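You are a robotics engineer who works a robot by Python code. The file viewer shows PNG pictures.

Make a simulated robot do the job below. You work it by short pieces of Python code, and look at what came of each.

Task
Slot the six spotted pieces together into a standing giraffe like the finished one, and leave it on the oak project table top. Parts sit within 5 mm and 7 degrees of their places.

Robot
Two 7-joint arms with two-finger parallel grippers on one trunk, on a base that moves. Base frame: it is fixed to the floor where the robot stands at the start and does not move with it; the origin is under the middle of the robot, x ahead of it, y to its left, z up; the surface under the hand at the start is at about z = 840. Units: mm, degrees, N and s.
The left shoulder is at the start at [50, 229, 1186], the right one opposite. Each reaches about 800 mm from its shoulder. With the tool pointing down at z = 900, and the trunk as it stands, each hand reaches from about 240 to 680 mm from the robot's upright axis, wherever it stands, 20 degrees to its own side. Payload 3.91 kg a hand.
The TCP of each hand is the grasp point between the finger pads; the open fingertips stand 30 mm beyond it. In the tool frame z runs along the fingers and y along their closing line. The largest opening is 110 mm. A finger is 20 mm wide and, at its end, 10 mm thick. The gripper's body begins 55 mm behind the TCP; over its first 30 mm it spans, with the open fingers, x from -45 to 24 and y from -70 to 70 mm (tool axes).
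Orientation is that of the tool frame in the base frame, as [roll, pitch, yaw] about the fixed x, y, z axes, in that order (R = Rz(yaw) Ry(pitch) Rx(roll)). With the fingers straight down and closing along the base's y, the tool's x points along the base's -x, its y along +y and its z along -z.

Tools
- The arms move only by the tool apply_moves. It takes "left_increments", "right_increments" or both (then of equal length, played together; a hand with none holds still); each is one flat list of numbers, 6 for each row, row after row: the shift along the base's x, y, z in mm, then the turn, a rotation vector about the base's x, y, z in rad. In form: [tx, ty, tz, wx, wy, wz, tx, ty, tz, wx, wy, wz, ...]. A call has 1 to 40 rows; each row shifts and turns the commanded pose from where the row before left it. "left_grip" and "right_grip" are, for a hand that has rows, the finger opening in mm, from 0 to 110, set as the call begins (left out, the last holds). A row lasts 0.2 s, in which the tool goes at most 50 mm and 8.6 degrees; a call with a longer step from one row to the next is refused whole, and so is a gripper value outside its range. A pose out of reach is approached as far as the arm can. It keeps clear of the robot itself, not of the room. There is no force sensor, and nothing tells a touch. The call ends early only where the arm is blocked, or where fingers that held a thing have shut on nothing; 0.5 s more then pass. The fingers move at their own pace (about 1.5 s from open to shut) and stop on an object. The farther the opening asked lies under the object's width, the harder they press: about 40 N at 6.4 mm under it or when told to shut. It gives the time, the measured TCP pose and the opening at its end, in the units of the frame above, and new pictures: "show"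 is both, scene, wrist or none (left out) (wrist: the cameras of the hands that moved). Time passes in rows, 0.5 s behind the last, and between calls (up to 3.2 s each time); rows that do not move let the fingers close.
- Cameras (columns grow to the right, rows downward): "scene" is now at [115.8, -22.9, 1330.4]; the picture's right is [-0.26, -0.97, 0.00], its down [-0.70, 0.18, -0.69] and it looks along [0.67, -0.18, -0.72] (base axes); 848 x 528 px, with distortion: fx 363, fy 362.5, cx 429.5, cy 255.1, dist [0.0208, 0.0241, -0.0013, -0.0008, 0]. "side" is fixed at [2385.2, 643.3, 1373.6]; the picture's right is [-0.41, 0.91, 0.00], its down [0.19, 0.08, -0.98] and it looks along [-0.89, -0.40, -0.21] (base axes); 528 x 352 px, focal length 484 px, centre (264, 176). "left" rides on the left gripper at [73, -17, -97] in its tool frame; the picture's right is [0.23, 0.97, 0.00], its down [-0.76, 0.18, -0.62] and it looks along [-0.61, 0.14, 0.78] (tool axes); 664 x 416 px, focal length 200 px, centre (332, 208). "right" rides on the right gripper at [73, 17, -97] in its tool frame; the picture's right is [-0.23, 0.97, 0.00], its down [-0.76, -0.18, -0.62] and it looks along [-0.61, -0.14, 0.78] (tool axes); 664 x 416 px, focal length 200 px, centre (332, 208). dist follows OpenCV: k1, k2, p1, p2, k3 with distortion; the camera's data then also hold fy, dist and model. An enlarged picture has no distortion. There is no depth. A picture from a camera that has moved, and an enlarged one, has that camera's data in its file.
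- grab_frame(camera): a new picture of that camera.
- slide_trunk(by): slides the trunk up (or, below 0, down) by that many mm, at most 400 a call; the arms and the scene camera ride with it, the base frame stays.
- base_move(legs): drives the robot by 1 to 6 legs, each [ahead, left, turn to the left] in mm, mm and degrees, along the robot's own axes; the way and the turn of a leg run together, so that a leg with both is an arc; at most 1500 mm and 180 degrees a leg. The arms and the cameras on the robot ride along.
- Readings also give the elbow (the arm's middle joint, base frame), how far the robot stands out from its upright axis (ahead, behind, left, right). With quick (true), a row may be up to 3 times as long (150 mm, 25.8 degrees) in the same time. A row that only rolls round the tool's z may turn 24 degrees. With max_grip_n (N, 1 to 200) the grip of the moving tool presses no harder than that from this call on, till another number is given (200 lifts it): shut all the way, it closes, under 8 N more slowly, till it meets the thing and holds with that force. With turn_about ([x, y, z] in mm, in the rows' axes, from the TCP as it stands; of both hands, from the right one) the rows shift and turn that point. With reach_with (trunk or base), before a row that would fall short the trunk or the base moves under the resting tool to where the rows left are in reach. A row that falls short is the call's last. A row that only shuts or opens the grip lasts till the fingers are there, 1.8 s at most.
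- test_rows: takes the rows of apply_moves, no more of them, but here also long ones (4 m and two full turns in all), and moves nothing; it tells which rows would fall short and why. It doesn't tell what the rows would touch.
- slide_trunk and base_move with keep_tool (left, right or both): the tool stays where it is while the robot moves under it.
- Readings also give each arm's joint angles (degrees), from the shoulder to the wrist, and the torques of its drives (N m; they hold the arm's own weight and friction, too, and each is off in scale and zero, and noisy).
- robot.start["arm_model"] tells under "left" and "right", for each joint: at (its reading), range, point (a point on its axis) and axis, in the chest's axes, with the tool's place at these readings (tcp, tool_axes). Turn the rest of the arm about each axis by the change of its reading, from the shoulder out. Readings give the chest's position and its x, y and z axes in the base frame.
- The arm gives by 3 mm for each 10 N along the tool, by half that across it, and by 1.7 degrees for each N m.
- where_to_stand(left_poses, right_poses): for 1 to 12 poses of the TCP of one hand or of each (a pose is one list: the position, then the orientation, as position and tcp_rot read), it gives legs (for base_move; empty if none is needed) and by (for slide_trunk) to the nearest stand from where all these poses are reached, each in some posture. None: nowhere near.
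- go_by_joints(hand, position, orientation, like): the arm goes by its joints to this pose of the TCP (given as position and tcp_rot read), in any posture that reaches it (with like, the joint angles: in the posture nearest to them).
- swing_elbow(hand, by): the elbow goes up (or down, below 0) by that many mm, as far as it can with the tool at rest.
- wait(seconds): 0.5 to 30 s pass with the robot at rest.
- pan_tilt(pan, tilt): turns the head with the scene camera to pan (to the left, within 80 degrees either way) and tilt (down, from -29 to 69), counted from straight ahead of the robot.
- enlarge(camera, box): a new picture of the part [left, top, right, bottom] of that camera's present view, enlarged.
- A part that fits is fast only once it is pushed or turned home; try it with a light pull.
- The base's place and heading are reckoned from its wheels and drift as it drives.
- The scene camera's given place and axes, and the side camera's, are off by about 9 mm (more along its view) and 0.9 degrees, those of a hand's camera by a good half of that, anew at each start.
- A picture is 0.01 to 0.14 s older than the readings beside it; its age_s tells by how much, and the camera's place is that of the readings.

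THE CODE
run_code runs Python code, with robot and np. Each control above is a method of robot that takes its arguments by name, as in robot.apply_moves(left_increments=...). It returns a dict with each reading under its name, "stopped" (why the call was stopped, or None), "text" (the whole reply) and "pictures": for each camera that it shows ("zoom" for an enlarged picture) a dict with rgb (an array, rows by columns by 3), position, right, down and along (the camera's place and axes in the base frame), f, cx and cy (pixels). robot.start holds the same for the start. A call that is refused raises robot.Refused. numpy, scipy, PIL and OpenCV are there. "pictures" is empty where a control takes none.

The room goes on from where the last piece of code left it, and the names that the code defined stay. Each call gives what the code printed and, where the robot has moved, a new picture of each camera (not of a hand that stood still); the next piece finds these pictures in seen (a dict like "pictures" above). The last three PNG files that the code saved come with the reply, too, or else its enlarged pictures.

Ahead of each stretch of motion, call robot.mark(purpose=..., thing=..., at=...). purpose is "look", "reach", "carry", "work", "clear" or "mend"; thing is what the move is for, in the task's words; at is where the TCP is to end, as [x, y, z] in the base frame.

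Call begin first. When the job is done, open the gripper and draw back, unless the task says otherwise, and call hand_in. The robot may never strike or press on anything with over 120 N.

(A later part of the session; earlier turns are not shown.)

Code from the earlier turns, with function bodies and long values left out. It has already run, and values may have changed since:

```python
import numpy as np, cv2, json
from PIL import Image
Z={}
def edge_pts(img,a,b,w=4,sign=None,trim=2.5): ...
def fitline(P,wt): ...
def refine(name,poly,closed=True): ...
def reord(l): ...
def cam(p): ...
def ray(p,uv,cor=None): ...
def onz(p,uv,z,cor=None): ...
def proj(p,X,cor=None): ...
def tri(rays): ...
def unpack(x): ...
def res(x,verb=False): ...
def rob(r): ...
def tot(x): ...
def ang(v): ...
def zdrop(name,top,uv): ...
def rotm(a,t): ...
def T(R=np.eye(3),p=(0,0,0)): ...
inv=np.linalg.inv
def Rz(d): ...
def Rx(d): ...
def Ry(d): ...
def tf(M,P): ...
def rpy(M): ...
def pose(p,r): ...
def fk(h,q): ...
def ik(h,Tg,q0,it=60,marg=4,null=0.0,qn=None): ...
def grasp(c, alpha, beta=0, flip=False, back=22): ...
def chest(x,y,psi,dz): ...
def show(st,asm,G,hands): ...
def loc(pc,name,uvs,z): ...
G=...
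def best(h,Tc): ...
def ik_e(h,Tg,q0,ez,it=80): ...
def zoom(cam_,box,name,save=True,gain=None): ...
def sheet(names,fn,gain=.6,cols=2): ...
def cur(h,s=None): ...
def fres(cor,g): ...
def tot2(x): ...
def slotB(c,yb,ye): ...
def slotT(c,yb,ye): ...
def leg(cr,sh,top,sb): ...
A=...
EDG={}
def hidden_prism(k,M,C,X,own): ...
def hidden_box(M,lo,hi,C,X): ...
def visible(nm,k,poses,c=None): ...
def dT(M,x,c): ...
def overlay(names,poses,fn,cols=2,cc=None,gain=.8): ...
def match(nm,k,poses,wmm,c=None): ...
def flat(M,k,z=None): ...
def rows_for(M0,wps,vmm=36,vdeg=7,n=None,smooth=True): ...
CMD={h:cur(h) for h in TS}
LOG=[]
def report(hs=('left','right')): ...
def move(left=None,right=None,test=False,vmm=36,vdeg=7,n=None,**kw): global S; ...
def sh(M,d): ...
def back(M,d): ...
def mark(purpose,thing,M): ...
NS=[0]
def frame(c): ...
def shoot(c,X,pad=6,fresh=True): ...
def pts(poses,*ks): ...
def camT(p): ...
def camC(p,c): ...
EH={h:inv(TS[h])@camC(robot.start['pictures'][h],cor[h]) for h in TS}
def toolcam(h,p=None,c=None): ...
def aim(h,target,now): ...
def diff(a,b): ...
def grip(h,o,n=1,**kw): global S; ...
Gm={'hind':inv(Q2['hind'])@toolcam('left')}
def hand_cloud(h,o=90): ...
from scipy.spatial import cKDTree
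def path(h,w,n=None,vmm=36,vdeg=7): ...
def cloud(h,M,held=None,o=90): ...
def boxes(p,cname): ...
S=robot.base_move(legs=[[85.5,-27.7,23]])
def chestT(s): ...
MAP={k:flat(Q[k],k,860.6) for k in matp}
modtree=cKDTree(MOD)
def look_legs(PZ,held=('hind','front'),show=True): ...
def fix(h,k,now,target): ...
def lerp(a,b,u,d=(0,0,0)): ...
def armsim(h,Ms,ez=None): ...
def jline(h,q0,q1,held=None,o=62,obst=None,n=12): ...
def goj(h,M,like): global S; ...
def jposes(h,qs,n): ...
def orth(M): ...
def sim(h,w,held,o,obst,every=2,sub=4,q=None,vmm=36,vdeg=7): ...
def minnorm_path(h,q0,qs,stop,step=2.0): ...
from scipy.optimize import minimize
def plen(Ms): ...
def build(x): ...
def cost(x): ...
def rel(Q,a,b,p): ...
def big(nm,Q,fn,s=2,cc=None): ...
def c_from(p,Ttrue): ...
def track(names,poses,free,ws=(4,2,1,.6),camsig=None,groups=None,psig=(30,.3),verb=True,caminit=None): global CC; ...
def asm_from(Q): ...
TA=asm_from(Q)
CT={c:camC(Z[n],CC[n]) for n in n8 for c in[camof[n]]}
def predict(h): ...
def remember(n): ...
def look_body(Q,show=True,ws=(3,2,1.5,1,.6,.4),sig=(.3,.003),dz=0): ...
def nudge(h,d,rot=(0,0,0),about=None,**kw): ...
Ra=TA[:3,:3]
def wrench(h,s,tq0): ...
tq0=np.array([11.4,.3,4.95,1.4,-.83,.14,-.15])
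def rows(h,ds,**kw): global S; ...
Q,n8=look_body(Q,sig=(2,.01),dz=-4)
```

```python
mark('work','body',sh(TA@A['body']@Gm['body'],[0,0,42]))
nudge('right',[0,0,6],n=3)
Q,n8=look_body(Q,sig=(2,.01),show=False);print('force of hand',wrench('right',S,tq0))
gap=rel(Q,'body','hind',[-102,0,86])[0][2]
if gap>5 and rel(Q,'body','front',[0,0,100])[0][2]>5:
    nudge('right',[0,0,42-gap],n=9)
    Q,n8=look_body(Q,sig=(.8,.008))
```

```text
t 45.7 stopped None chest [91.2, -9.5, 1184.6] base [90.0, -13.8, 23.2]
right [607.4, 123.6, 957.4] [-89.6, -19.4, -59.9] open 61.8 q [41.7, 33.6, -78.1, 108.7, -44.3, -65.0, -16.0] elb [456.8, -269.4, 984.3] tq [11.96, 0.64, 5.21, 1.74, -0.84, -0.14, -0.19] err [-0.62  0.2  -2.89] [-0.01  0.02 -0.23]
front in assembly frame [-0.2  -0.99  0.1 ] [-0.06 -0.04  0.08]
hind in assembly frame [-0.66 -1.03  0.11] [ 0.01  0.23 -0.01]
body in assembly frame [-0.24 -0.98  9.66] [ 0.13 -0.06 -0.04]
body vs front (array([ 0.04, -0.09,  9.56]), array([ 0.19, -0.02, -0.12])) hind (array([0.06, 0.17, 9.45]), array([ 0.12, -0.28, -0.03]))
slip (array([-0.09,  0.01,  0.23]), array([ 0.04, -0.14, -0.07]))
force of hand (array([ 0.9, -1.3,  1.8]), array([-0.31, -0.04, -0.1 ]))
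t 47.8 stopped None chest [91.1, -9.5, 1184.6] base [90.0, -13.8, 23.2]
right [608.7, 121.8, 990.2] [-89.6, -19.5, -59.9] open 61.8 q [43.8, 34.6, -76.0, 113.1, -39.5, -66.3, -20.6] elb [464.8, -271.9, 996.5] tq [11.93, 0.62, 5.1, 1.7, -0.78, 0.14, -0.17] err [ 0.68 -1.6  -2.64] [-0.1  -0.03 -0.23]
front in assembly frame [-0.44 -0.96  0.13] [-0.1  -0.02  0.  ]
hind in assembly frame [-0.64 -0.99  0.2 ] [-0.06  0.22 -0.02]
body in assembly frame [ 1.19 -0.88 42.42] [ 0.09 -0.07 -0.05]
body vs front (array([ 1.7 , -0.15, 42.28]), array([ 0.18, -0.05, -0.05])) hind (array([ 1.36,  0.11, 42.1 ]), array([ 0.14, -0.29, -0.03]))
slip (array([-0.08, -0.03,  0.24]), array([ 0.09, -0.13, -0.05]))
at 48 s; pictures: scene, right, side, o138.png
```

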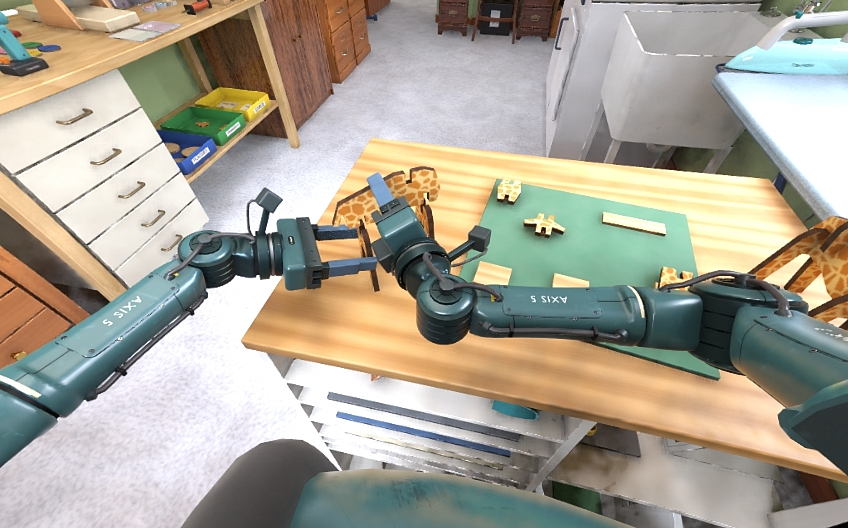

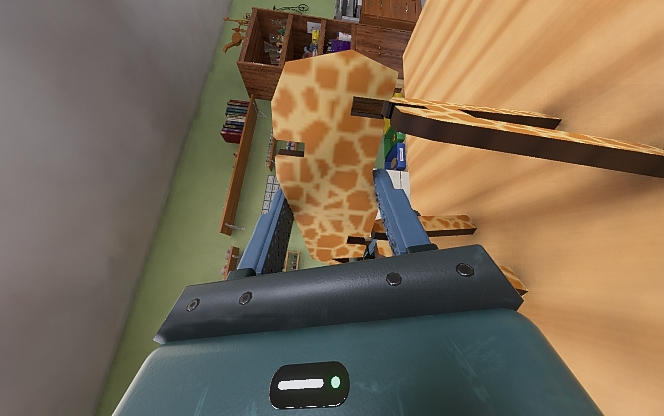

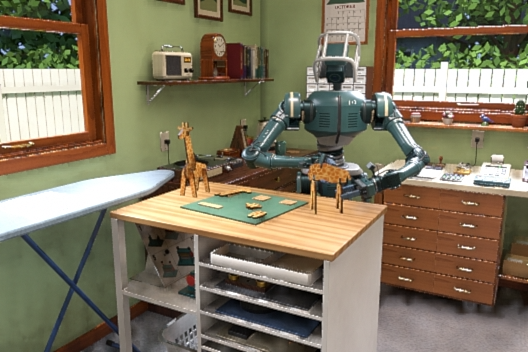

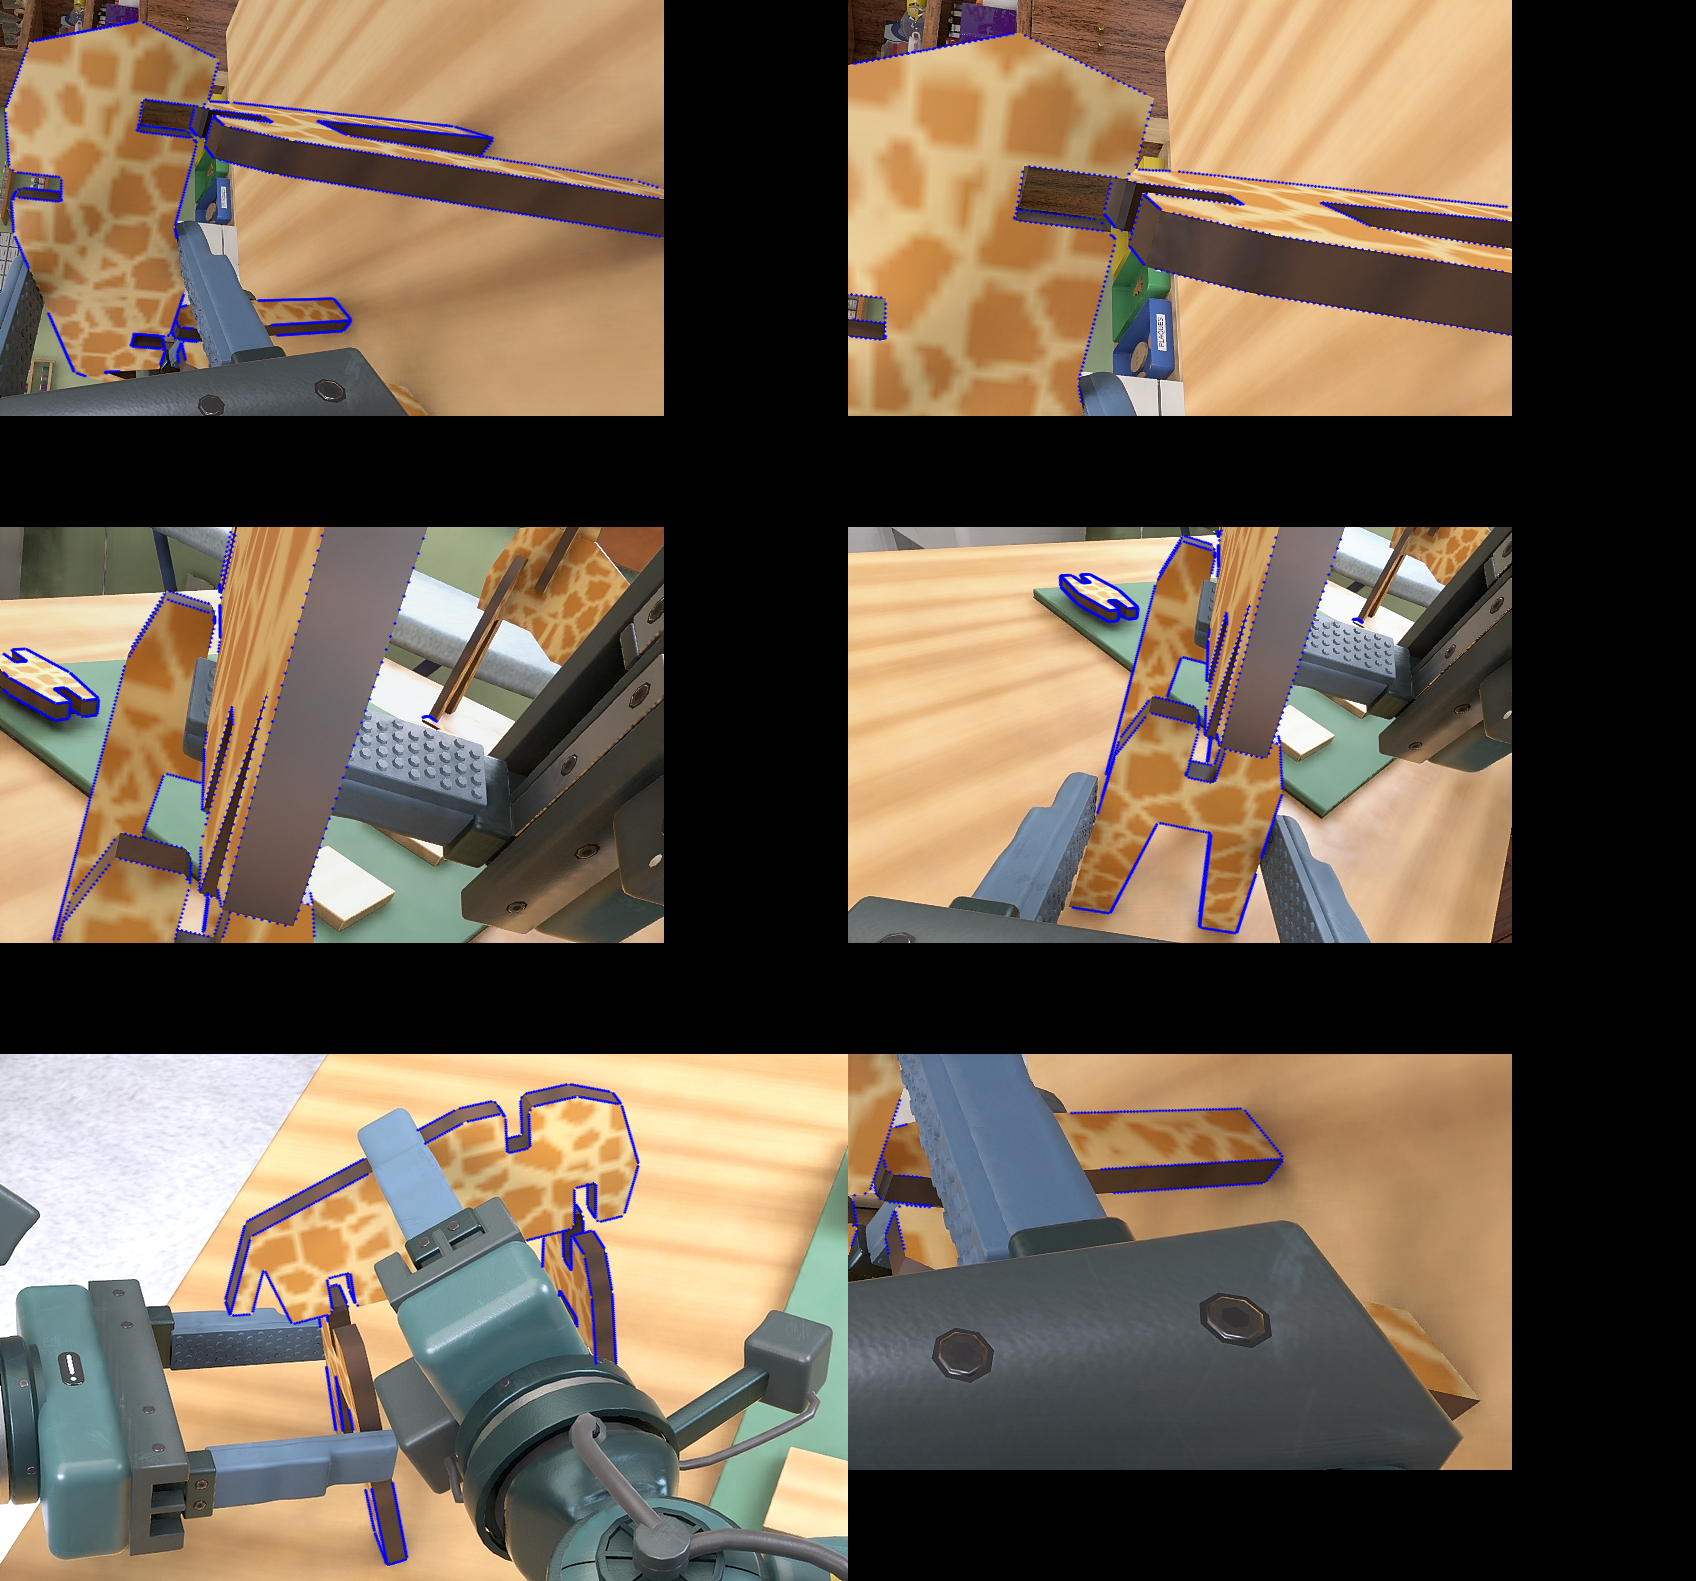

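```python
TA=asm_from(Q)
mark('work','body',TA@A['body']@Gm['body'])
nudge('right',[-.9,0,-19],n=6)
Q,n8=look_body(Q,sig=(.6,.008),show=False)
e=(rel(Q,'body','front',[0,0,100])[0]+rel(Q,'body','hind',[-102,0,86])[0])/2;print(e)
if abs(e[0])<1.4 and abs(e[1])<.8 and e[2]<26:
    Ra=TA[:3,:3];c=tf(TA,[-51,0,100]);end=dT(sh(CMD['right'],Ra@[-.7*e[0],0,-e[2]-8]),np.r_[0,0,0,Ra@np.radians([-.6,0,0])],c)
    move(right=[sh(CMD['right'],Ra@[-.7*e[0],0,-3]),sh(CMD['right'],Ra@[-.7*e[0],0,-e[2]]),end],n=12)
    print('force of hand',wrench('right',S,tq0))
    Q,n8=look_body(Q,sig=(.6,.008),dz=8,show=False)
Image.fromarray(Z[n8[4]]['rgb']).save('v%d.png'%NS[0])
```

```text
t 49.2 stopped None chest [91.1, -9.5, 1184.6] base [90.0, -13.8, 23.2]
right [608.2, 124.4, 970.2] [-89.6, -19.5, -59.9] open 61.8 q [42.1, 33.8, -76.8, 110.4, -42.5, -65.2, -18.3] elb [459.8, -273.6, 988.7] tq [11.36, -0.38, 5.05, 1.82, -0.78, 0.04, -0.17] err [ 0.64  0.22 -3.64] [-0.1  -0.03 -0.23]
front in assembly frame [-0.03 -0.21  0.08] [-0.08 -0.05 -0.11]
hind in assembly frame [-0.21 -0.08 -0.02] [-0.    0.11 -0.11]
body in assembly frame [ 0.12  0.1  23.62] [ 0.18 -0.12 -0.13]
body vs front (array([ 0.26,  0.15, 23.55]), array([ 0.25, -0.07, -0.02])) hind (array([ 0.16,  0.46, 23.43]), array([ 0.18, -0.23, -0.02]))
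slip (array([-0.11, -0.04,  0.24]), array([ 0.11, -0.17, -0.06]))
[ 0.21  0.3  23.49]
t 51.8 stopped None chest [89.8, -12.0, 1186.0] base [90.0, -13.8, 23.2]
right [605.7, 124.4, 947.0] [-88.9, -19.4, -59.9] open 61.8 q [40.6, 33.1, -78.5, 106.5, -47.1, -64.0, -13.7] elb [453.2, -268.7, 981.9] tq [5.15, 0.99, 0.59, -1.7, 1.17, 0.57, 0.01] err [-1.8   0.08  4.43] [ 0.62 -1.07  0.  ]
force of hand (array([ -1.1,   0.6, -13.5]), array([ 0.36,  0.16, -0.  ]))
front in assembly frame [-0.26 -0.12 -0.12] [-0.05 -0.16 -0.45]
hind in assembly frame [-0.26 -0.03 -0.13] [ 0.07 -0.11 -0.15]
body in assembly frame [-0.5   0.12 -0.03] [ 0.79 -0.1   0.14]
body vs front (array([0.05, 0.21, 0.09]), array([0.84, 0.06, 0.6 ])) hind (array([-0.05,  0.24, -0.07]), array([0.72, 0.01, 0.29]))
slip (array([-0.1 , -0.04,  0.26]), array([ 0.08, -0.16, -0.09]))
at 52 s; pictures: scene, right, side, v154.png
```

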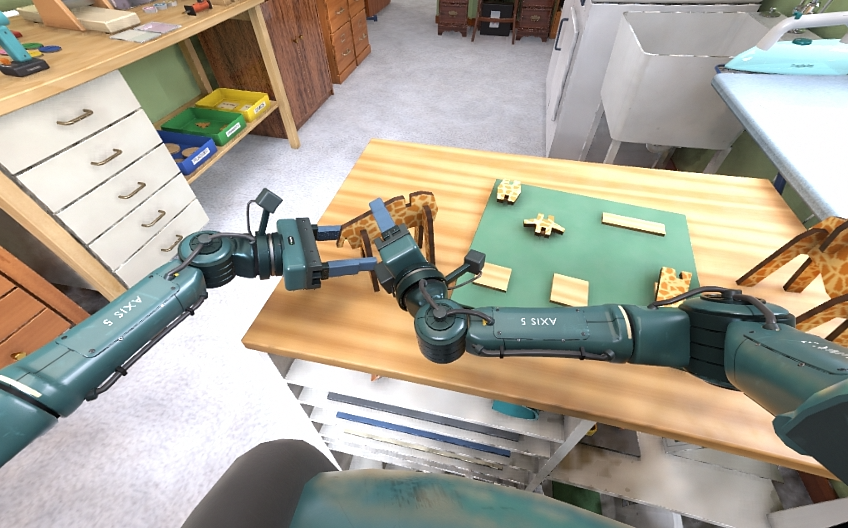

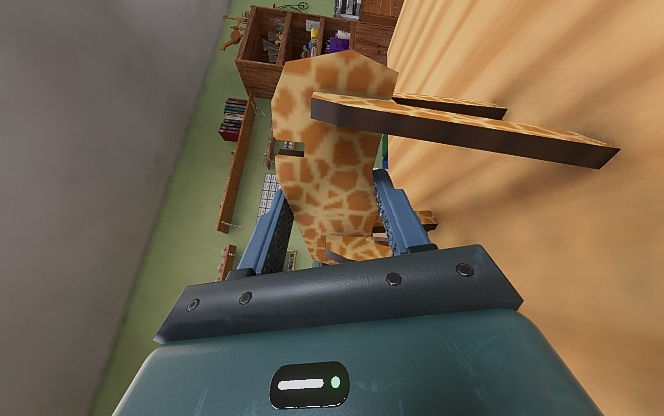

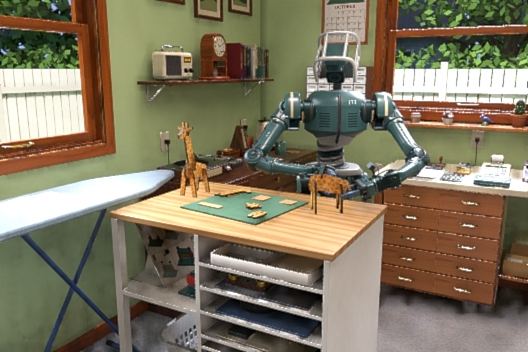

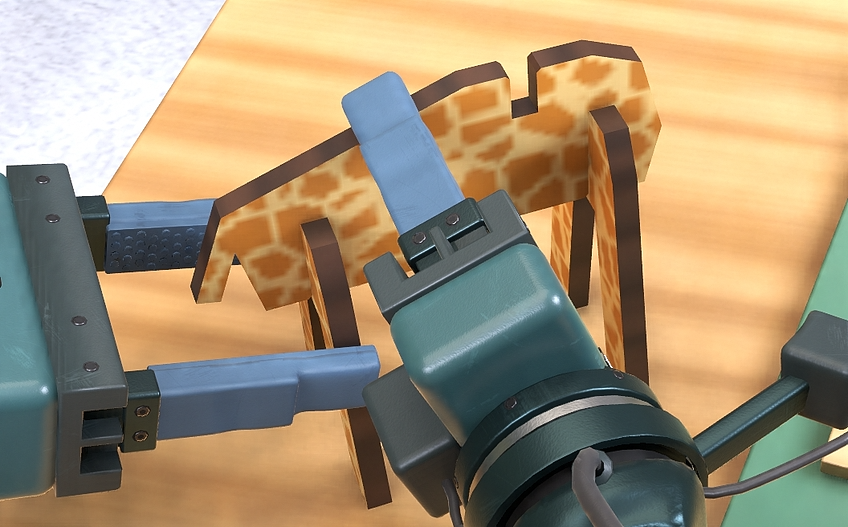

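```python
home=dT(sh(CMD['right'],[0,0,8]),np.r_[0,0,0,Ra@np.radians([.6,0,0])],c)
end=dT(sh(CMD['right'],[0,0,-11]),np.r_[0,0,0,Ra@np.radians([-2.0,0,0])],c)
move(right=end,left=CMD['left'].copy(),left_grip=88,n=5)
print('force of hand',wrench('right',S,tq0))
_p=predict
def predict_static(h): return CT[h]@inv(EH[h])
predict=predict_static
Q,n8=look_body(Q,sig=(.6,.008),show=False);predict=_p
Image.fromarray(Z[n8[4]]['rgb']).save('v%d.png'%NS[0])
```

```text
t 53.6 stopped None chest [89.0, -10.7, 1184.9] base [90.0, -13.8, 23.2]
left [593.7, 188.0, 908.9] [-179.9, -75.2, -60.6] open 88.1 q [46.9, 22.0, -57.7, 68.2, -56.9, 48.0, -82.1] elb [214.0, 399.8, 988.7] tq [14.35, -1.0, 4.23, 3.89, 0.71, -0.13, -0.11] err [-0.38 -0.86  0.73] [ 0.06 -0.27 -0.23]
right [605.8, 124.6, 946.9] [-89.3, -19.4, -59.8] open 61.8 q [40.5, 33.0, -78.2, 106.4, -46.5, -63.8, -14.0] elb [450.7, -271.9, 982.5] tq [-2.28, 3.46, -5.76, -4.2, 3.52, 0.8, -0.13] err [-1.43  0.44 14.58] [ 1.44 -2.47 -0.03]
force of hand (array([  0.4,  -5.9, -26.9]), array([0.2 , 0.01, 0.26]))
front in assembly frame [-0.32 -0.08 -0.12] [-0.03 -0.25 -0.44]
hind in assembly frame [-0.37  0.04 -0.22] [ 0.04 -0.21 -0.21]
body in assembly frame [-0.75  0.11 -0.09] [ 0.48 -0.16  0.05]
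body vs front (array([0.01, 0.18, 0.03]), array([0.52, 0.08, 0.48])) hind (array([-0.02,  0.2 , -0.16]), array([0.44, 0.05, 0.26]))
slip (array([-0.12, -0.15,  0.23]), array([ 0.1 , -0.14, -0.2 ]))
at 54 s; pictures: scene, left, side, v162.png
```

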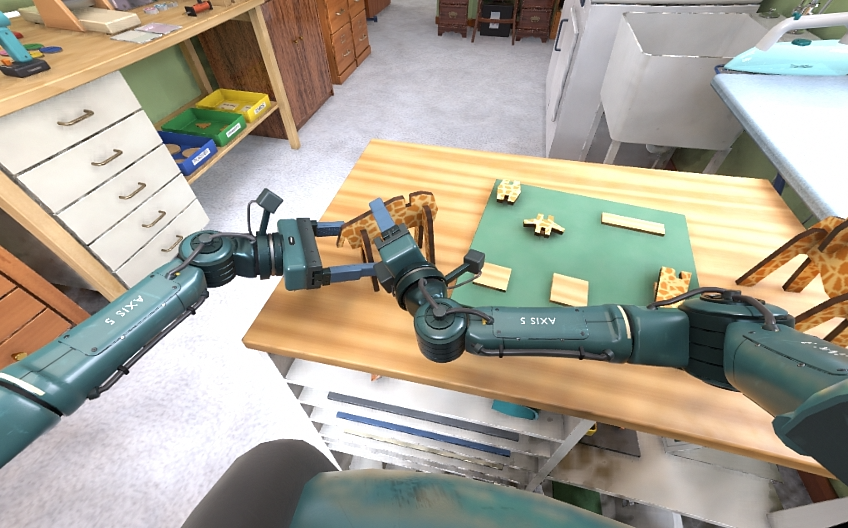

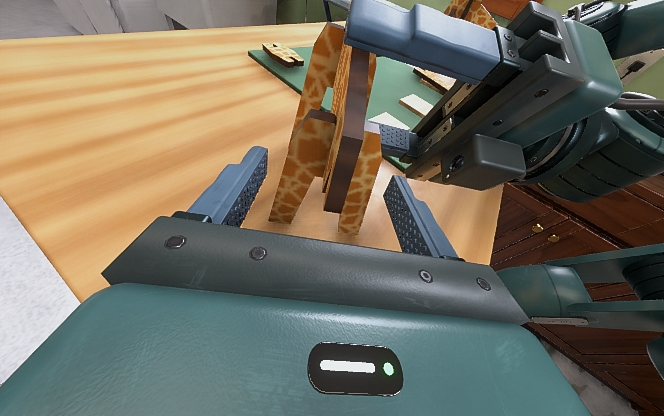

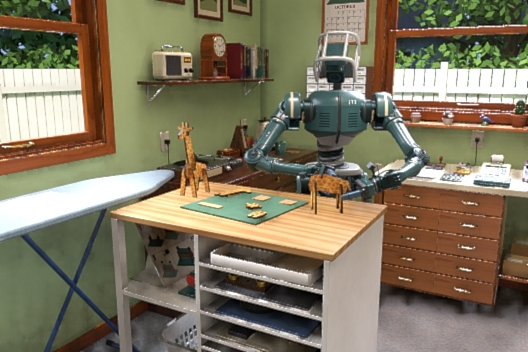

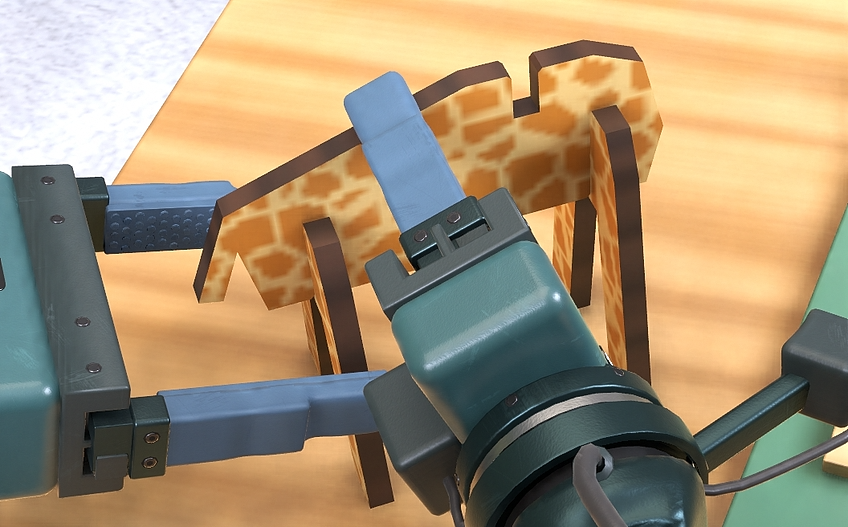

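```python
move(right=[home,sh(home,[0,0,4.5])],n=6)
print('force of hand',wrench('right',S,tq0))
predict=predict_static
Q,n8=look_body(Q,sig=(2,.01),show=False,dz=3,ws=(4,3,2,1.5,1,.6,.4));predict=_p
overlay([n8[0],n8[3]],Q,'o%d.png'%NS[0],cc=CC)
```

```text
t 55.1 stopped None chest [92.7, -10.1, 1184.5] base [90.0, -13.8, 23.2]
right [607.8, 123.1, 951.9] [-89.6, -19.4, -59.8] open 61.8 q [40.6, 33.3, -77.7, 107.8, -45.7, -64.2, -15.2] elb [450.8, -271.9, 984.5] tq [11.95, 0.39, 4.95, 1.77, -0.79, -0.05, -0.14] err [ 0.38 -1.17 -2.95] [-0.01  0.02 -0.13]
force of hand (array([ 0.3, -1.1,  1.4]), array([-0.27,  0.01, -0.12]))
front in assembly frame [-0.48 -0.29 -0.05] [ 0.01  0.02 -0.41]
hind in assembly frame [-0.54 -0.28 -0.18] [0.01 0.15 0.03]
body in assembly frame [-0.3  -0.34  3.45] [ 0.15 -0.14  0.03]
body vs front (array([ 0.15, -0.02,  3.5 ]), array([ 0.14, -0.16,  0.44])) hind (array([ 0.05, -0.05,  3.39]), array([ 0.14, -0.29,  0.  ]))
slip (array([-0.17, -0.06,  0.21]), array([ 0.13, -0.15, -0.21]))
at 55 s; pictures: scene, right, side, o170.png
```

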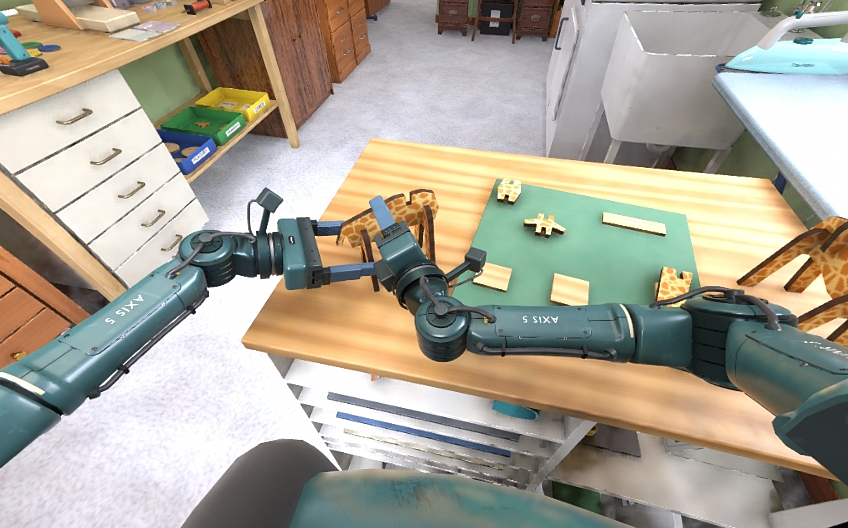

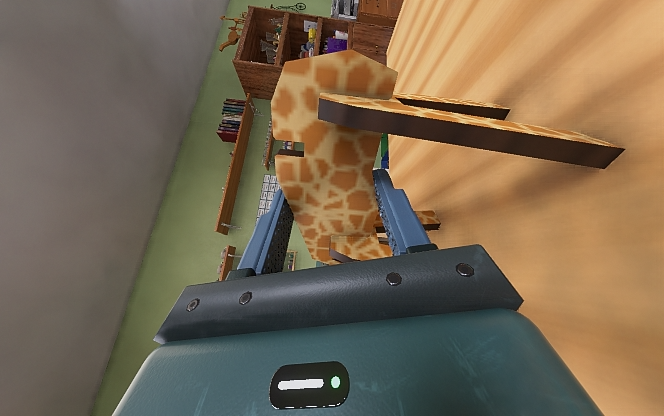

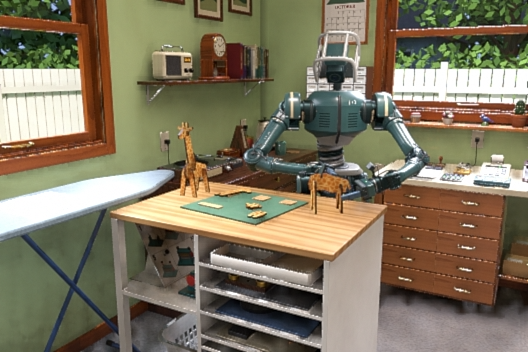

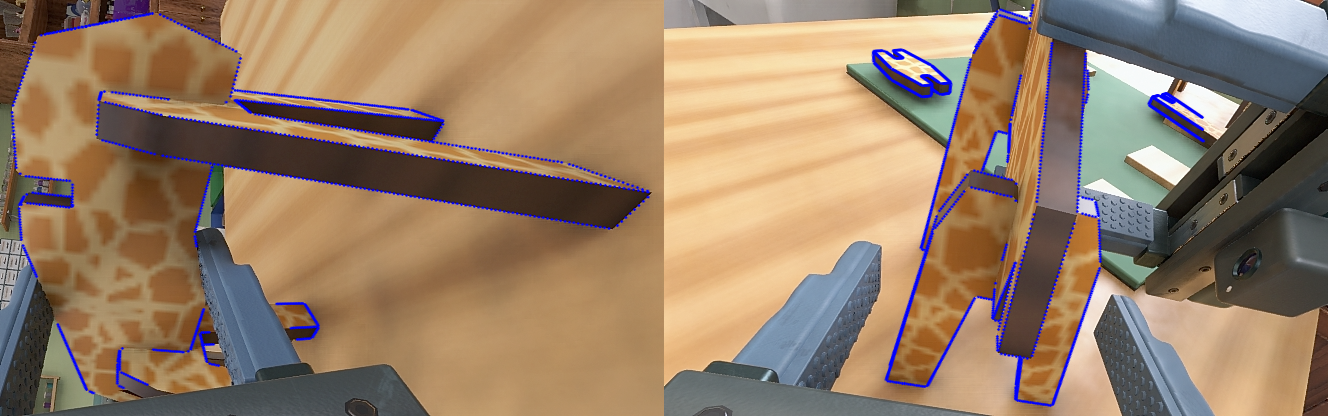

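```python
nudge('right',[0,0,-5],n=3)
mark('clear','body',back(CMD['right'],65))
grip('right',78)
def obst_of(ks,withleft=None):
    X=[tf(TA@A[k],EDG[k][::3,:3]) for k in ks]
    if withleft is not None:X.append(cloud('left',withleft,None,88))
    return np.vstack(X)
park=TA@T(np.c_[[0,0,1],[0,-1,0],[1,0,0]].astype(float),[-205,0,235])
wl=[back(CMD['left'],60),park]
obst=obst_of(['front','hind','body'],park);tr=cKDTree(obst)
G['conn']=grasp((0,19),15,back=23.5);preC=back(MAP['conn']@G['conn'],45)
w0=back(CMD['right'],62);C=chestT(S)
qa=sim('right',[w0],None,78,obst,every=9)
def opt_through(qa,start,goal,x0,j6,held,o,clear=45,zmin=900,skip=2,tail=1):
    HC=hand_cloud('right',o)
    if held:HC=np.vstack([HC,tf(inv(Gm[held]),EDG[held][::8,:3])])
    HC=HC[::3];sg=np.sign(j6)
    def build(x):
        qs=minnorm_path('right',qa,[np.r_[x[:5],j6,x[5]]],lambda q:q[5]*sg>25,step=5)
        return qs,[orth(C@fk('right',q)[0]) for q in qs[2::2]]
    def cost(x):
        qs,wp=build(x);Ms=[start]+wp+[lerp(wp[-1],goal,u) for u in(.2,.4,.6,.8,1)]
        Xs=[tf(M,HC) for M in Ms];cl=np.array([min(tr.query(X)[0].min(),modtree.query(X)[0].min()-40) for X in Xs[skip:-tail]]);mz=np.array([X[:,2].min() for X in Xs[skip+1:-2]])
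        return plen(Ms)+.3*np.maximum(0,clear-cl).sum()+.1*np.maximum(0,zmin-mz).sum()+(qs[-1][5]*sg<24)*100+.5*max(0,max(q[3] for q in qs)-130)
    x0=np.array(x0,float);r=minimize(cost,x0,method='Nelder-Mead',options=dict(maxfev=350,initial_simplex=np.r_[[x0],x0+15*np.eye(6)]));print(r.x,r.fun)
    return build(r.x)
qs,wp=opt_through(qa,w0,preC,[80,100,-70,80,-80,-50],70,None,78)
sim('right',[w0]+wp+[preC],None,78,obst);sim('left',wl,None,88,obst_of(['front','hind','body']));move(right=[w0]+wp+[preC],left=wl,test=True)
```

```text
t 56.1 stopped None chest [92.7, -10.1, 1184.6] base [90.0, -13.8, 23.2]
right [608.2, 123.7, 948.4] [-89.4, -19.5, -59.8] open 61.8 q [40.2, 33.2, -77.9, 107.2, -46.5, -64.1, -14.6] elb [449.5, -269.5, 981.8] tq [10.95, -0.15, 4.43, 1.59, -0.61, -0.04, -0.13] err [ 0.78 -0.57 -1.45] [-0.   -0.19 -0.06]
t 56.9 stopped None chest [92.7, -10.1, 1184.6] base [90.0, -13.8, 23.2]
right [607.9, 122.8, 946.1] [-89.4, -19.5, -59.8] open 77.7 q [40.2, 33.2, -77.9, 107.1, -46.6, -64.0, -14.4] elb [449.5, -269.5, 981.8] tq [10.94, -0.39, 4.75, 1.74, -0.7, -0.05, -0.15] err [ 0.48 -1.47 -3.75] [-0.   -0.19 -0.06]
4 [554.  93. 949.] [ 35.  37. -80. 118. -51. -71. -17.] dq 1 0.0 elb [ 436. -299.  975.] minz 868 obst 38 248 model 395 206
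[  64.42  101.22  -70.09  128.69 -143.15   29.84] 26.896119489603507
2 [577. 106. 951.] [ 38.  36. -79. 114. -48. -68. -16.] dq 4 0.0 elb [ 444. -288.  978.] minz 869 obst 22 222 model 405 212
4 [558.  95. 973.] [ 38.  41. -81. 119. -56. -64. -14.] dq 5 0.001 elb [ 444. -314.  991.] minz 878 obst 37 240 model 392 195
6 [ 559.   97. 1004.] [ 42.  47. -82. 120. -64. -52.  -9.] dq 6 0.001 elb [ 455. -337. 1020.] minz 896 obst 30 227 model 363 178
8 [ 553.   94. 1022.] [ 47.  53. -84. 121. -72. -40.  -4.] dq 6 0.001 elb [ 459. -360. 1049.] minz 913 obst 30 221 model 334 170
10 [ 546.   84. 1026.] [ 52.  60. -85. 122. -81. -28.   1.] dq 6 0.001 elb [ 457. -382. 1078.] minz 928 obst 40 225 model 311 174
12 [ 546.   65. 1018.] [ 56.  66. -86. 123. -89. -16.   6.] dq 6 0.001 elb [ 450. -404. 1105.] minz 943 obst 47 238 model 295 187
14 [ 554.   36. 1003.] [ 61.  71. -88. 124. -96.  -4.   9.] dq 6 0.001 elb [ 438. -423. 1129.] minz 947 obst 43 259 model 265 204
16 [570.  -2. 988.] [  64.   77.  -87.  125. -101.    9.   10.] dq 6 0.001 elb [ 422. -441. 1146.] minz 954 obst 59 283 model 245 216
18 [592. -40. 977.] [  66.   80.  -85.  125. -109.   21.   14.] dq 6 0.0 elb [ 410. -451. 1156.] minz 946 obst 91 301 model 240 225
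20 [618. -47. 971.] [ 70.  77. -85. 116. -86.  30. -19.] dq 13 0.001 elb [ 425. -440. 1155.] minz 944 obst 86 290 model 214 221
22 [645. -50. 965.] [ 72.  72. -84. 107. -79.  41. -38.] dq 8 0.0 elb [ 445. -421. 1151.] minz 931 obst 84 277 model 210 205
24 [672. -52. 960.] [ 75.  66. -83.  98. -78.  51. -52.] dq 7 0.0 elb [ 466. -398. 1148.] minz 921 obst 91 266 model 226 196
26 [699. -55. 954.] [ 77.  60. -84.  89. -79.  59. -65.] dq 6 0.0 elb [ 486. -372. 1148.] minz 912 obst 102 257 model 234 194
28 [726. -57. 949.] [ 80.  54. -85.  80. -82.  66. -78.] dq 6 0.0 elb [ 503. -342. 1151.] minz 905 obst 105 249 model 252 198
30 [753. -59. 943.] [ 82.  48. -87.  71. -86.  71. -90.] dq 6 0.0 elb [ 517. -312. 1154.] minz 901 obst 92 241 model 278 209
32 [779. -62. 938.] [  84.   42.  -90.   62.  -90.   73. -103.] dq 6 0.0 elb [ 528. -281. 1157.] minz 899 obst 82 233 model 309 225
34 [806. -64. 932.] [  84.   36.  -93.   53.  -95.   73. -115.] dq 6 0.0 elb [ 535. -251. 1159.] minz 896 obst 81 225 model 329 245
36 [828. -66. 928.] [  85.   32.  -95.   47.  -99.   72. -126.] dq 4 0.0 elb [ 537. -227. 1158.] minz 896 obst 87 216 model 346 263
37 [833. -66. 927.] [  85.   31.  -96.   45.  -99.   71. -128.] dq 2 0.0 elb [ 538. -221. 1157.] minz 895 obst 90 216 model 348 267
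2 [577. 219. 920.] [ 46.  28. -56.  73. -56.  49. -81.] dq 3 0.0 elb [190. 423. 997.] minz 892 obst 26 204 model 610 832
4 [562. 245. 970.] [ 46.  33. -52.  80. -51.  51. -79.] dq 3 0.0 elb [ 171.  443. 1007.] minz 936 obst 48 246 model 645 868
6 [ 557.  253. 1038.] [ 47.  35. -48.  85. -47.  51. -76.] dq 2 0.0 elb [ 166.  453. 1017.] minz 997 obst 88 274 model 664 884
8 [ 555.  257. 1076.] [ 48.  36. -45.  87. -45.  51. -74.] dq 1 0.0 elb [ 166.  458. 1023.] minz 1031 obst 122 289 model 672 884
37 rows every row is in reach
at 57 s; pictures: scene, right, side
```

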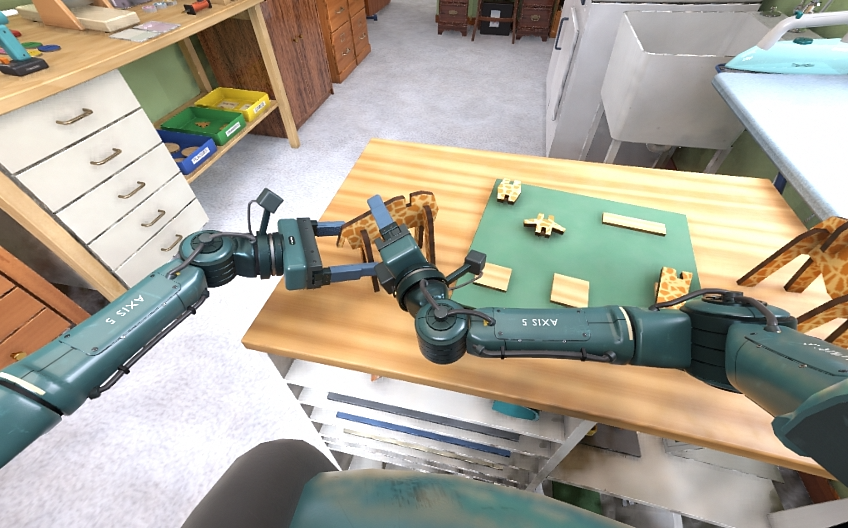

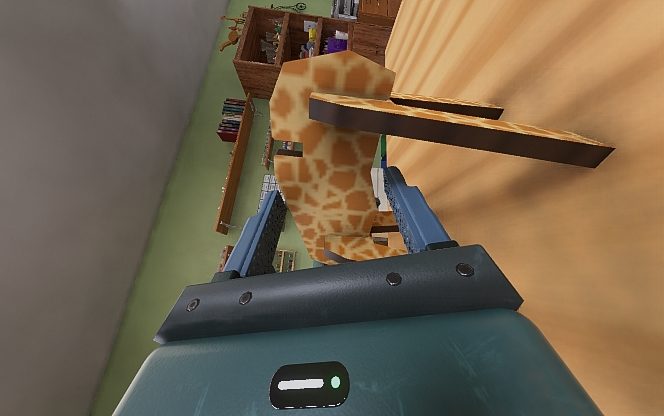

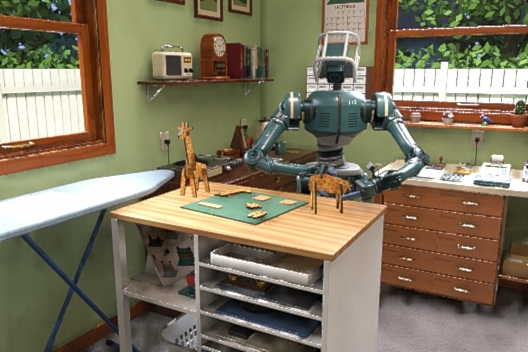

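```python
w0=back(CMD['right'],72);qa=sim('right',[w0],None,78,obst,every=9)
qs,wp=opt_through(qa,w0,preC,[64,101,-70,129,-143,30],70,None,78,clear=42)
n=len(rows_for(CMD['right'],[w0]+wp));gt=cKDTree(obst_of(['front','hind','body']));dm=[]
for a,b in zip(path('left',wl,n),path('right',[w0]+wp,n)):
    X=cloud('left',a,None,88);Y=cloud('right',b,None,78);dm.append((round(cKDTree(X).query(Y)[0].min()),round(gt.query(Y)[0].min()),round(Y[:,2].min())))
print(dm)
if min(d[0] for d in dm)>20 and min(d[1] for d in dm[3:])>27:
    move(right=[w0]+wp,left=wl)
    if S['right_joint angles'][5]>12 and not S['stopped']:
        mark('reach','shoulder piece',MAP['conn']@G['conn'])
        move(right=preC,right_grip=72,vdeg=8)
        PZ={k:TA@A[k] for k in('front','hind','body')};PZ.update({k:MAP[k] for k in('conn','ears','neck')})
        n9=shoot('right',pts(PZ,'conn'))
        Qc=track(n9,PZ,['conn'],ws=(5,3,2,1,.6));print(diff(Qc['conn'],MAP['conn']))
        overlay(n9,Qc,'o%d.png'%NS[0])
```

```text
4 [545.  88. 949.] [ 34.  38. -81. 120. -52. -72. -17.] dq 1 0.0 elb [ 433. -304.  974.] minz 867 obst 44 258 model 391 203
[ 69.37  93.   -72.74 126.46 -71.83 -47.96] 24.93076288287175
[(26, 6, 868), (39, 5, 868), (49, 25, 868), (61, 38, 870), (72, 41, 873), (82, 39, 880), (88, 38, 887), (85, 35, 895), (76, 30, 904), (69, 28, 913), (65, 28, 923), (66, 31, 932), (74, 35, 939), (86, 41, 946), (101, 47, 953), (121, 49, 960), (144, 55, 967), (163, 61, 969), (173, 65, 968)]
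t 61.7 stopped None chest [92.6, -10.2, 1185.0] base [90.0, -13.8, 23.2]
left [556.3, 255.9, 1077.6] [163.7, -89.7, -43.3] open 88.1 q [48.3, 35.8, -45.0, 86.7, -45.7, 50.8, -73.0] elb [167.5, 456.5, 1021.1] tq [13.5, 1.37, 4.8, 4.21, 0.69, -0.31, -0.11] err [ 1.43 -1.18  1.6 ] [0.21 0.22 0.19]
right [539.9, 8.8, 995.0] [-161.0, -61.7, 65.7] open 77.7 q [54.0, 74.6, -71.7, 123.7, -70.6, 22.8, -31.0] elb [423.7, -436.7, 1133.7] tq [8.82, 3.39, 5.46, -0.01, 0.12, -0.86, -0.15] err [ 0.97  0.55 -2.89] [ 0.    0.14 -0.15]
t 65.6 stopped None chest [92.6, -10.2, 1185.0] base [90.0, -13.8, 23.2]
right [833.3, -66.9, 924.9] [-179.8, 14.9, 168.7] open 72.1 q [80.8, 30.1, -85.9, 43.4, -106.6, 74.1, -129.9] elb [534.8, -218.6, 1142.4] tq [17.13, 0.64, 3.72, -0.88, -0.16, -0.23, -0.1] err [ 0.11 -0.54 -1.87] [-0.17  0.14  0.17]
   right171 conn 350 / 386 med 0.02 in 0.89
   ['conn'] [-0.11 -0.56 -1.25] [-0.05  0.35 -0.09] sd [0.21 0.09 0.27] [0.37 0.22 0.1 ]
(array([-0.11, -0.59, -1.37]), array([-0.05,  0.35, -0.09]))
at 66 s; pictures: scene, right, left, side, o171.png
```

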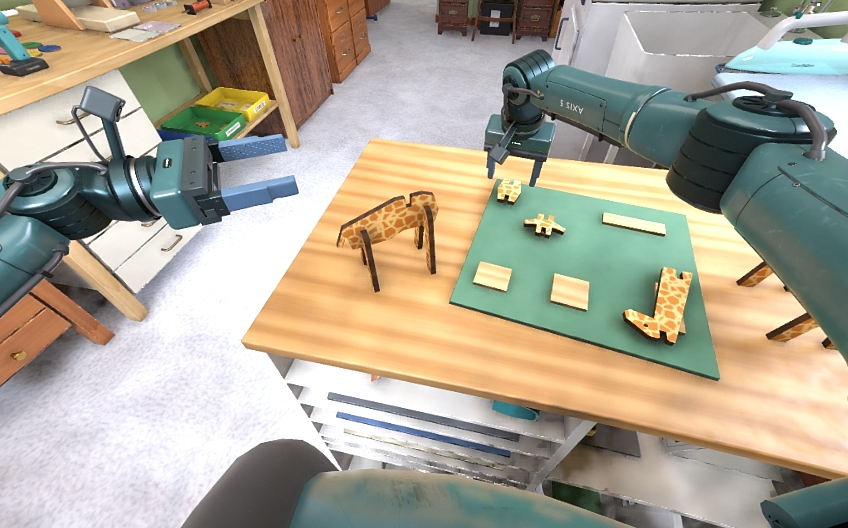

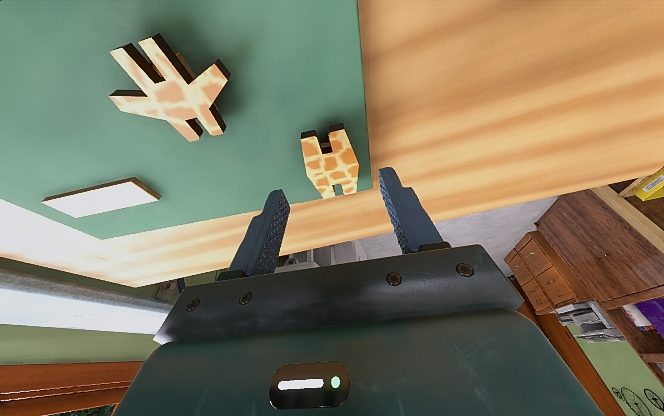

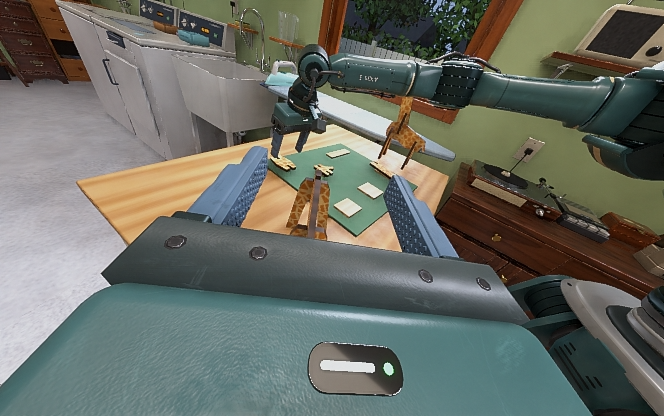

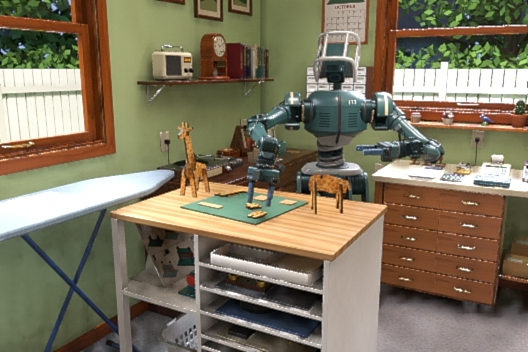

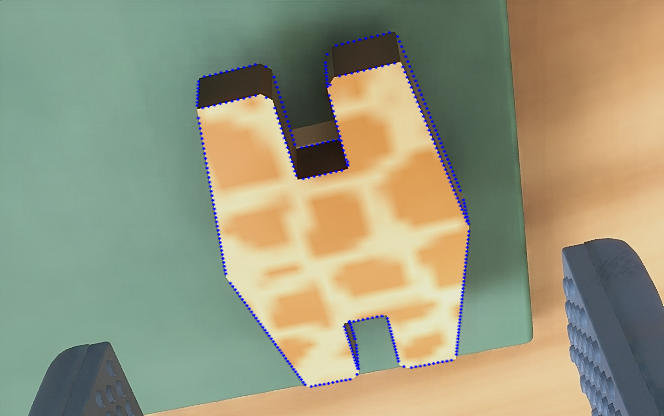

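```python
def pick(k,Qk,force):
    now=toolcam('right');tg=flat(Qk[k],k)@G[k];c=aim('right',tg,now);print(diff(c,MAP[k]@G[k]))
    move(right=sh(c,[0,0,.4]),vmm=20)
    grip('right',0,max_grip_n=force)
    P=dict(Qk);P[k]=toolcam('right')@inv(G[k]);n=shoot('right',pts(P,k))
    P=track(n,P,[k],ws=(4,3,2,1,.6));Gm[k]=inv(P[k])@toolcam('right');print('grasp',diff(Gm[k],G[k]))
    overlay(n,P,'o%d.png'%NS[0])
pick('conn',Qc,30)
fin=TA@A['conn']@Gm['conn'];pre=sh(fin,[0,0,48])
up=sh(CMD['right'],[-8,2,40]);wr=[up,lerp(up,pre,.5,[0,0,35]),lerp(up,pre,.9,[0,0,28]),pre]
sim('right',wr,'conn',48,obst);move(right=wr,test=True)
```

```text
(array([-1.34,  0.93,  0.76]), array([ 0.09, -0.02, -0.14]))
t 67.1 stopped None chest [92.7, -10.2, 1185.0] base [90.0, -13.8, 23.2]
right [843.7, -68.6, 880.9] [-179.9, 14.9, 168.6] open 72.1 q [77.1, 24.5, -85.6, 31.3, -105.8, 68.6, -135.6] elb [532.5, -191.2, 1125.5] tq [17.67, 0.79, 2.39, -0.79, -0.18, -0.11, -0.13] err [ 0.44 -0.84 -3.56] [-0.16  0.13  0.24]
t 68.3 stopped None chest [92.7, -10.1, 1185.0] base [90.0, -13.8, 23.2]
right [843.7, -68.8, 880.7] [-180.0, 14.8, 168.2] open 47.3 q [77.1, 24.4, -85.6, 31.2, -105.9, 68.7, -135.1] elb [534.4, -187.6, 1124.6] tq [17.85, -0.18, 2.67, -1.58, -0.14, -0.18, -0.2] err [ 0.44 -1.04 -3.76] [-0.05  0.21 -0.13]
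   right172 conn 311 / 348 med 0.01 in 0.89
   ['conn'] [ 0.22 -0.    0.65] [-0.41  0.38  0.37] sd [0.21 0.09 0.2 ] [0.34 0.21 0.11]
grasp (array([-0.19,  0.33, -0.68]), array([-0.29, -0.48, -0.37]))
2 [835. -64. 916.] [  80.   29.  -86.   43. -107.   73. -129.] dq 5 0.0 elb [ 536. -216. 1138.] minz 884 obst 87 209 model 349 272
4 [813. -47. 948.] [  82.   29.  -82.   41.  -99.   82. -128.] dq 4 0.0 elb [ 538. -211. 1150.] minz 913 obst 88 235 model 349 275
6 [789. -27. 973.] [  83.   27.  -77.   37.  -91.   89. -125.] dq 4 0.0 elb [ 538. -205. 1157.] minz 931 obst 106 252 model 348 281
8 [765.  -7. 998.] [  84.   27.  -72.   36.  -83.   95. -119.] dq 4 0.0 elb [ 539. -202. 1159.] minz 950 obst 83 264 model 346 283
10 [ 740.   13. 1020.] [  82.   28.  -67.   38.  -76.   99. -110.] dq 5 0.0 elb [ 538. -208. 1154.] minz 969 obst 70 268 model 344 278
12 [ 716.   34. 1035.] [  78.   30.  -62.   43.  -67.   98. -100.] dq 5 0.0 elb [ 535. -221. 1138.] minz 982 obst 50 263 model 330 268
14 [ 692.   54. 1048.] [ 73.  32. -57.  51. -59.  94. -90.] dq 5 0.001 elb [ 530. -237. 1116.] minz 998 obst 24 250 model 318 259
16 [ 668.   73. 1052.] [ 66.  34. -52.  59. -51.  86. -82.] dq 4 0.0 elb [ 519. -253. 1087.] minz 1005 obst 19 223 model 315 255
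18 [ 655.   84. 1042.] [ 61.  35. -51.  63. -48.  81. -80.] dq 2 0.0 elb [ 510. -259. 1067.] minz 999 obst 13 199 model 321 242
18 rows every row is in reach
at 68 s; pictures: scene, right, side, o172.png
```

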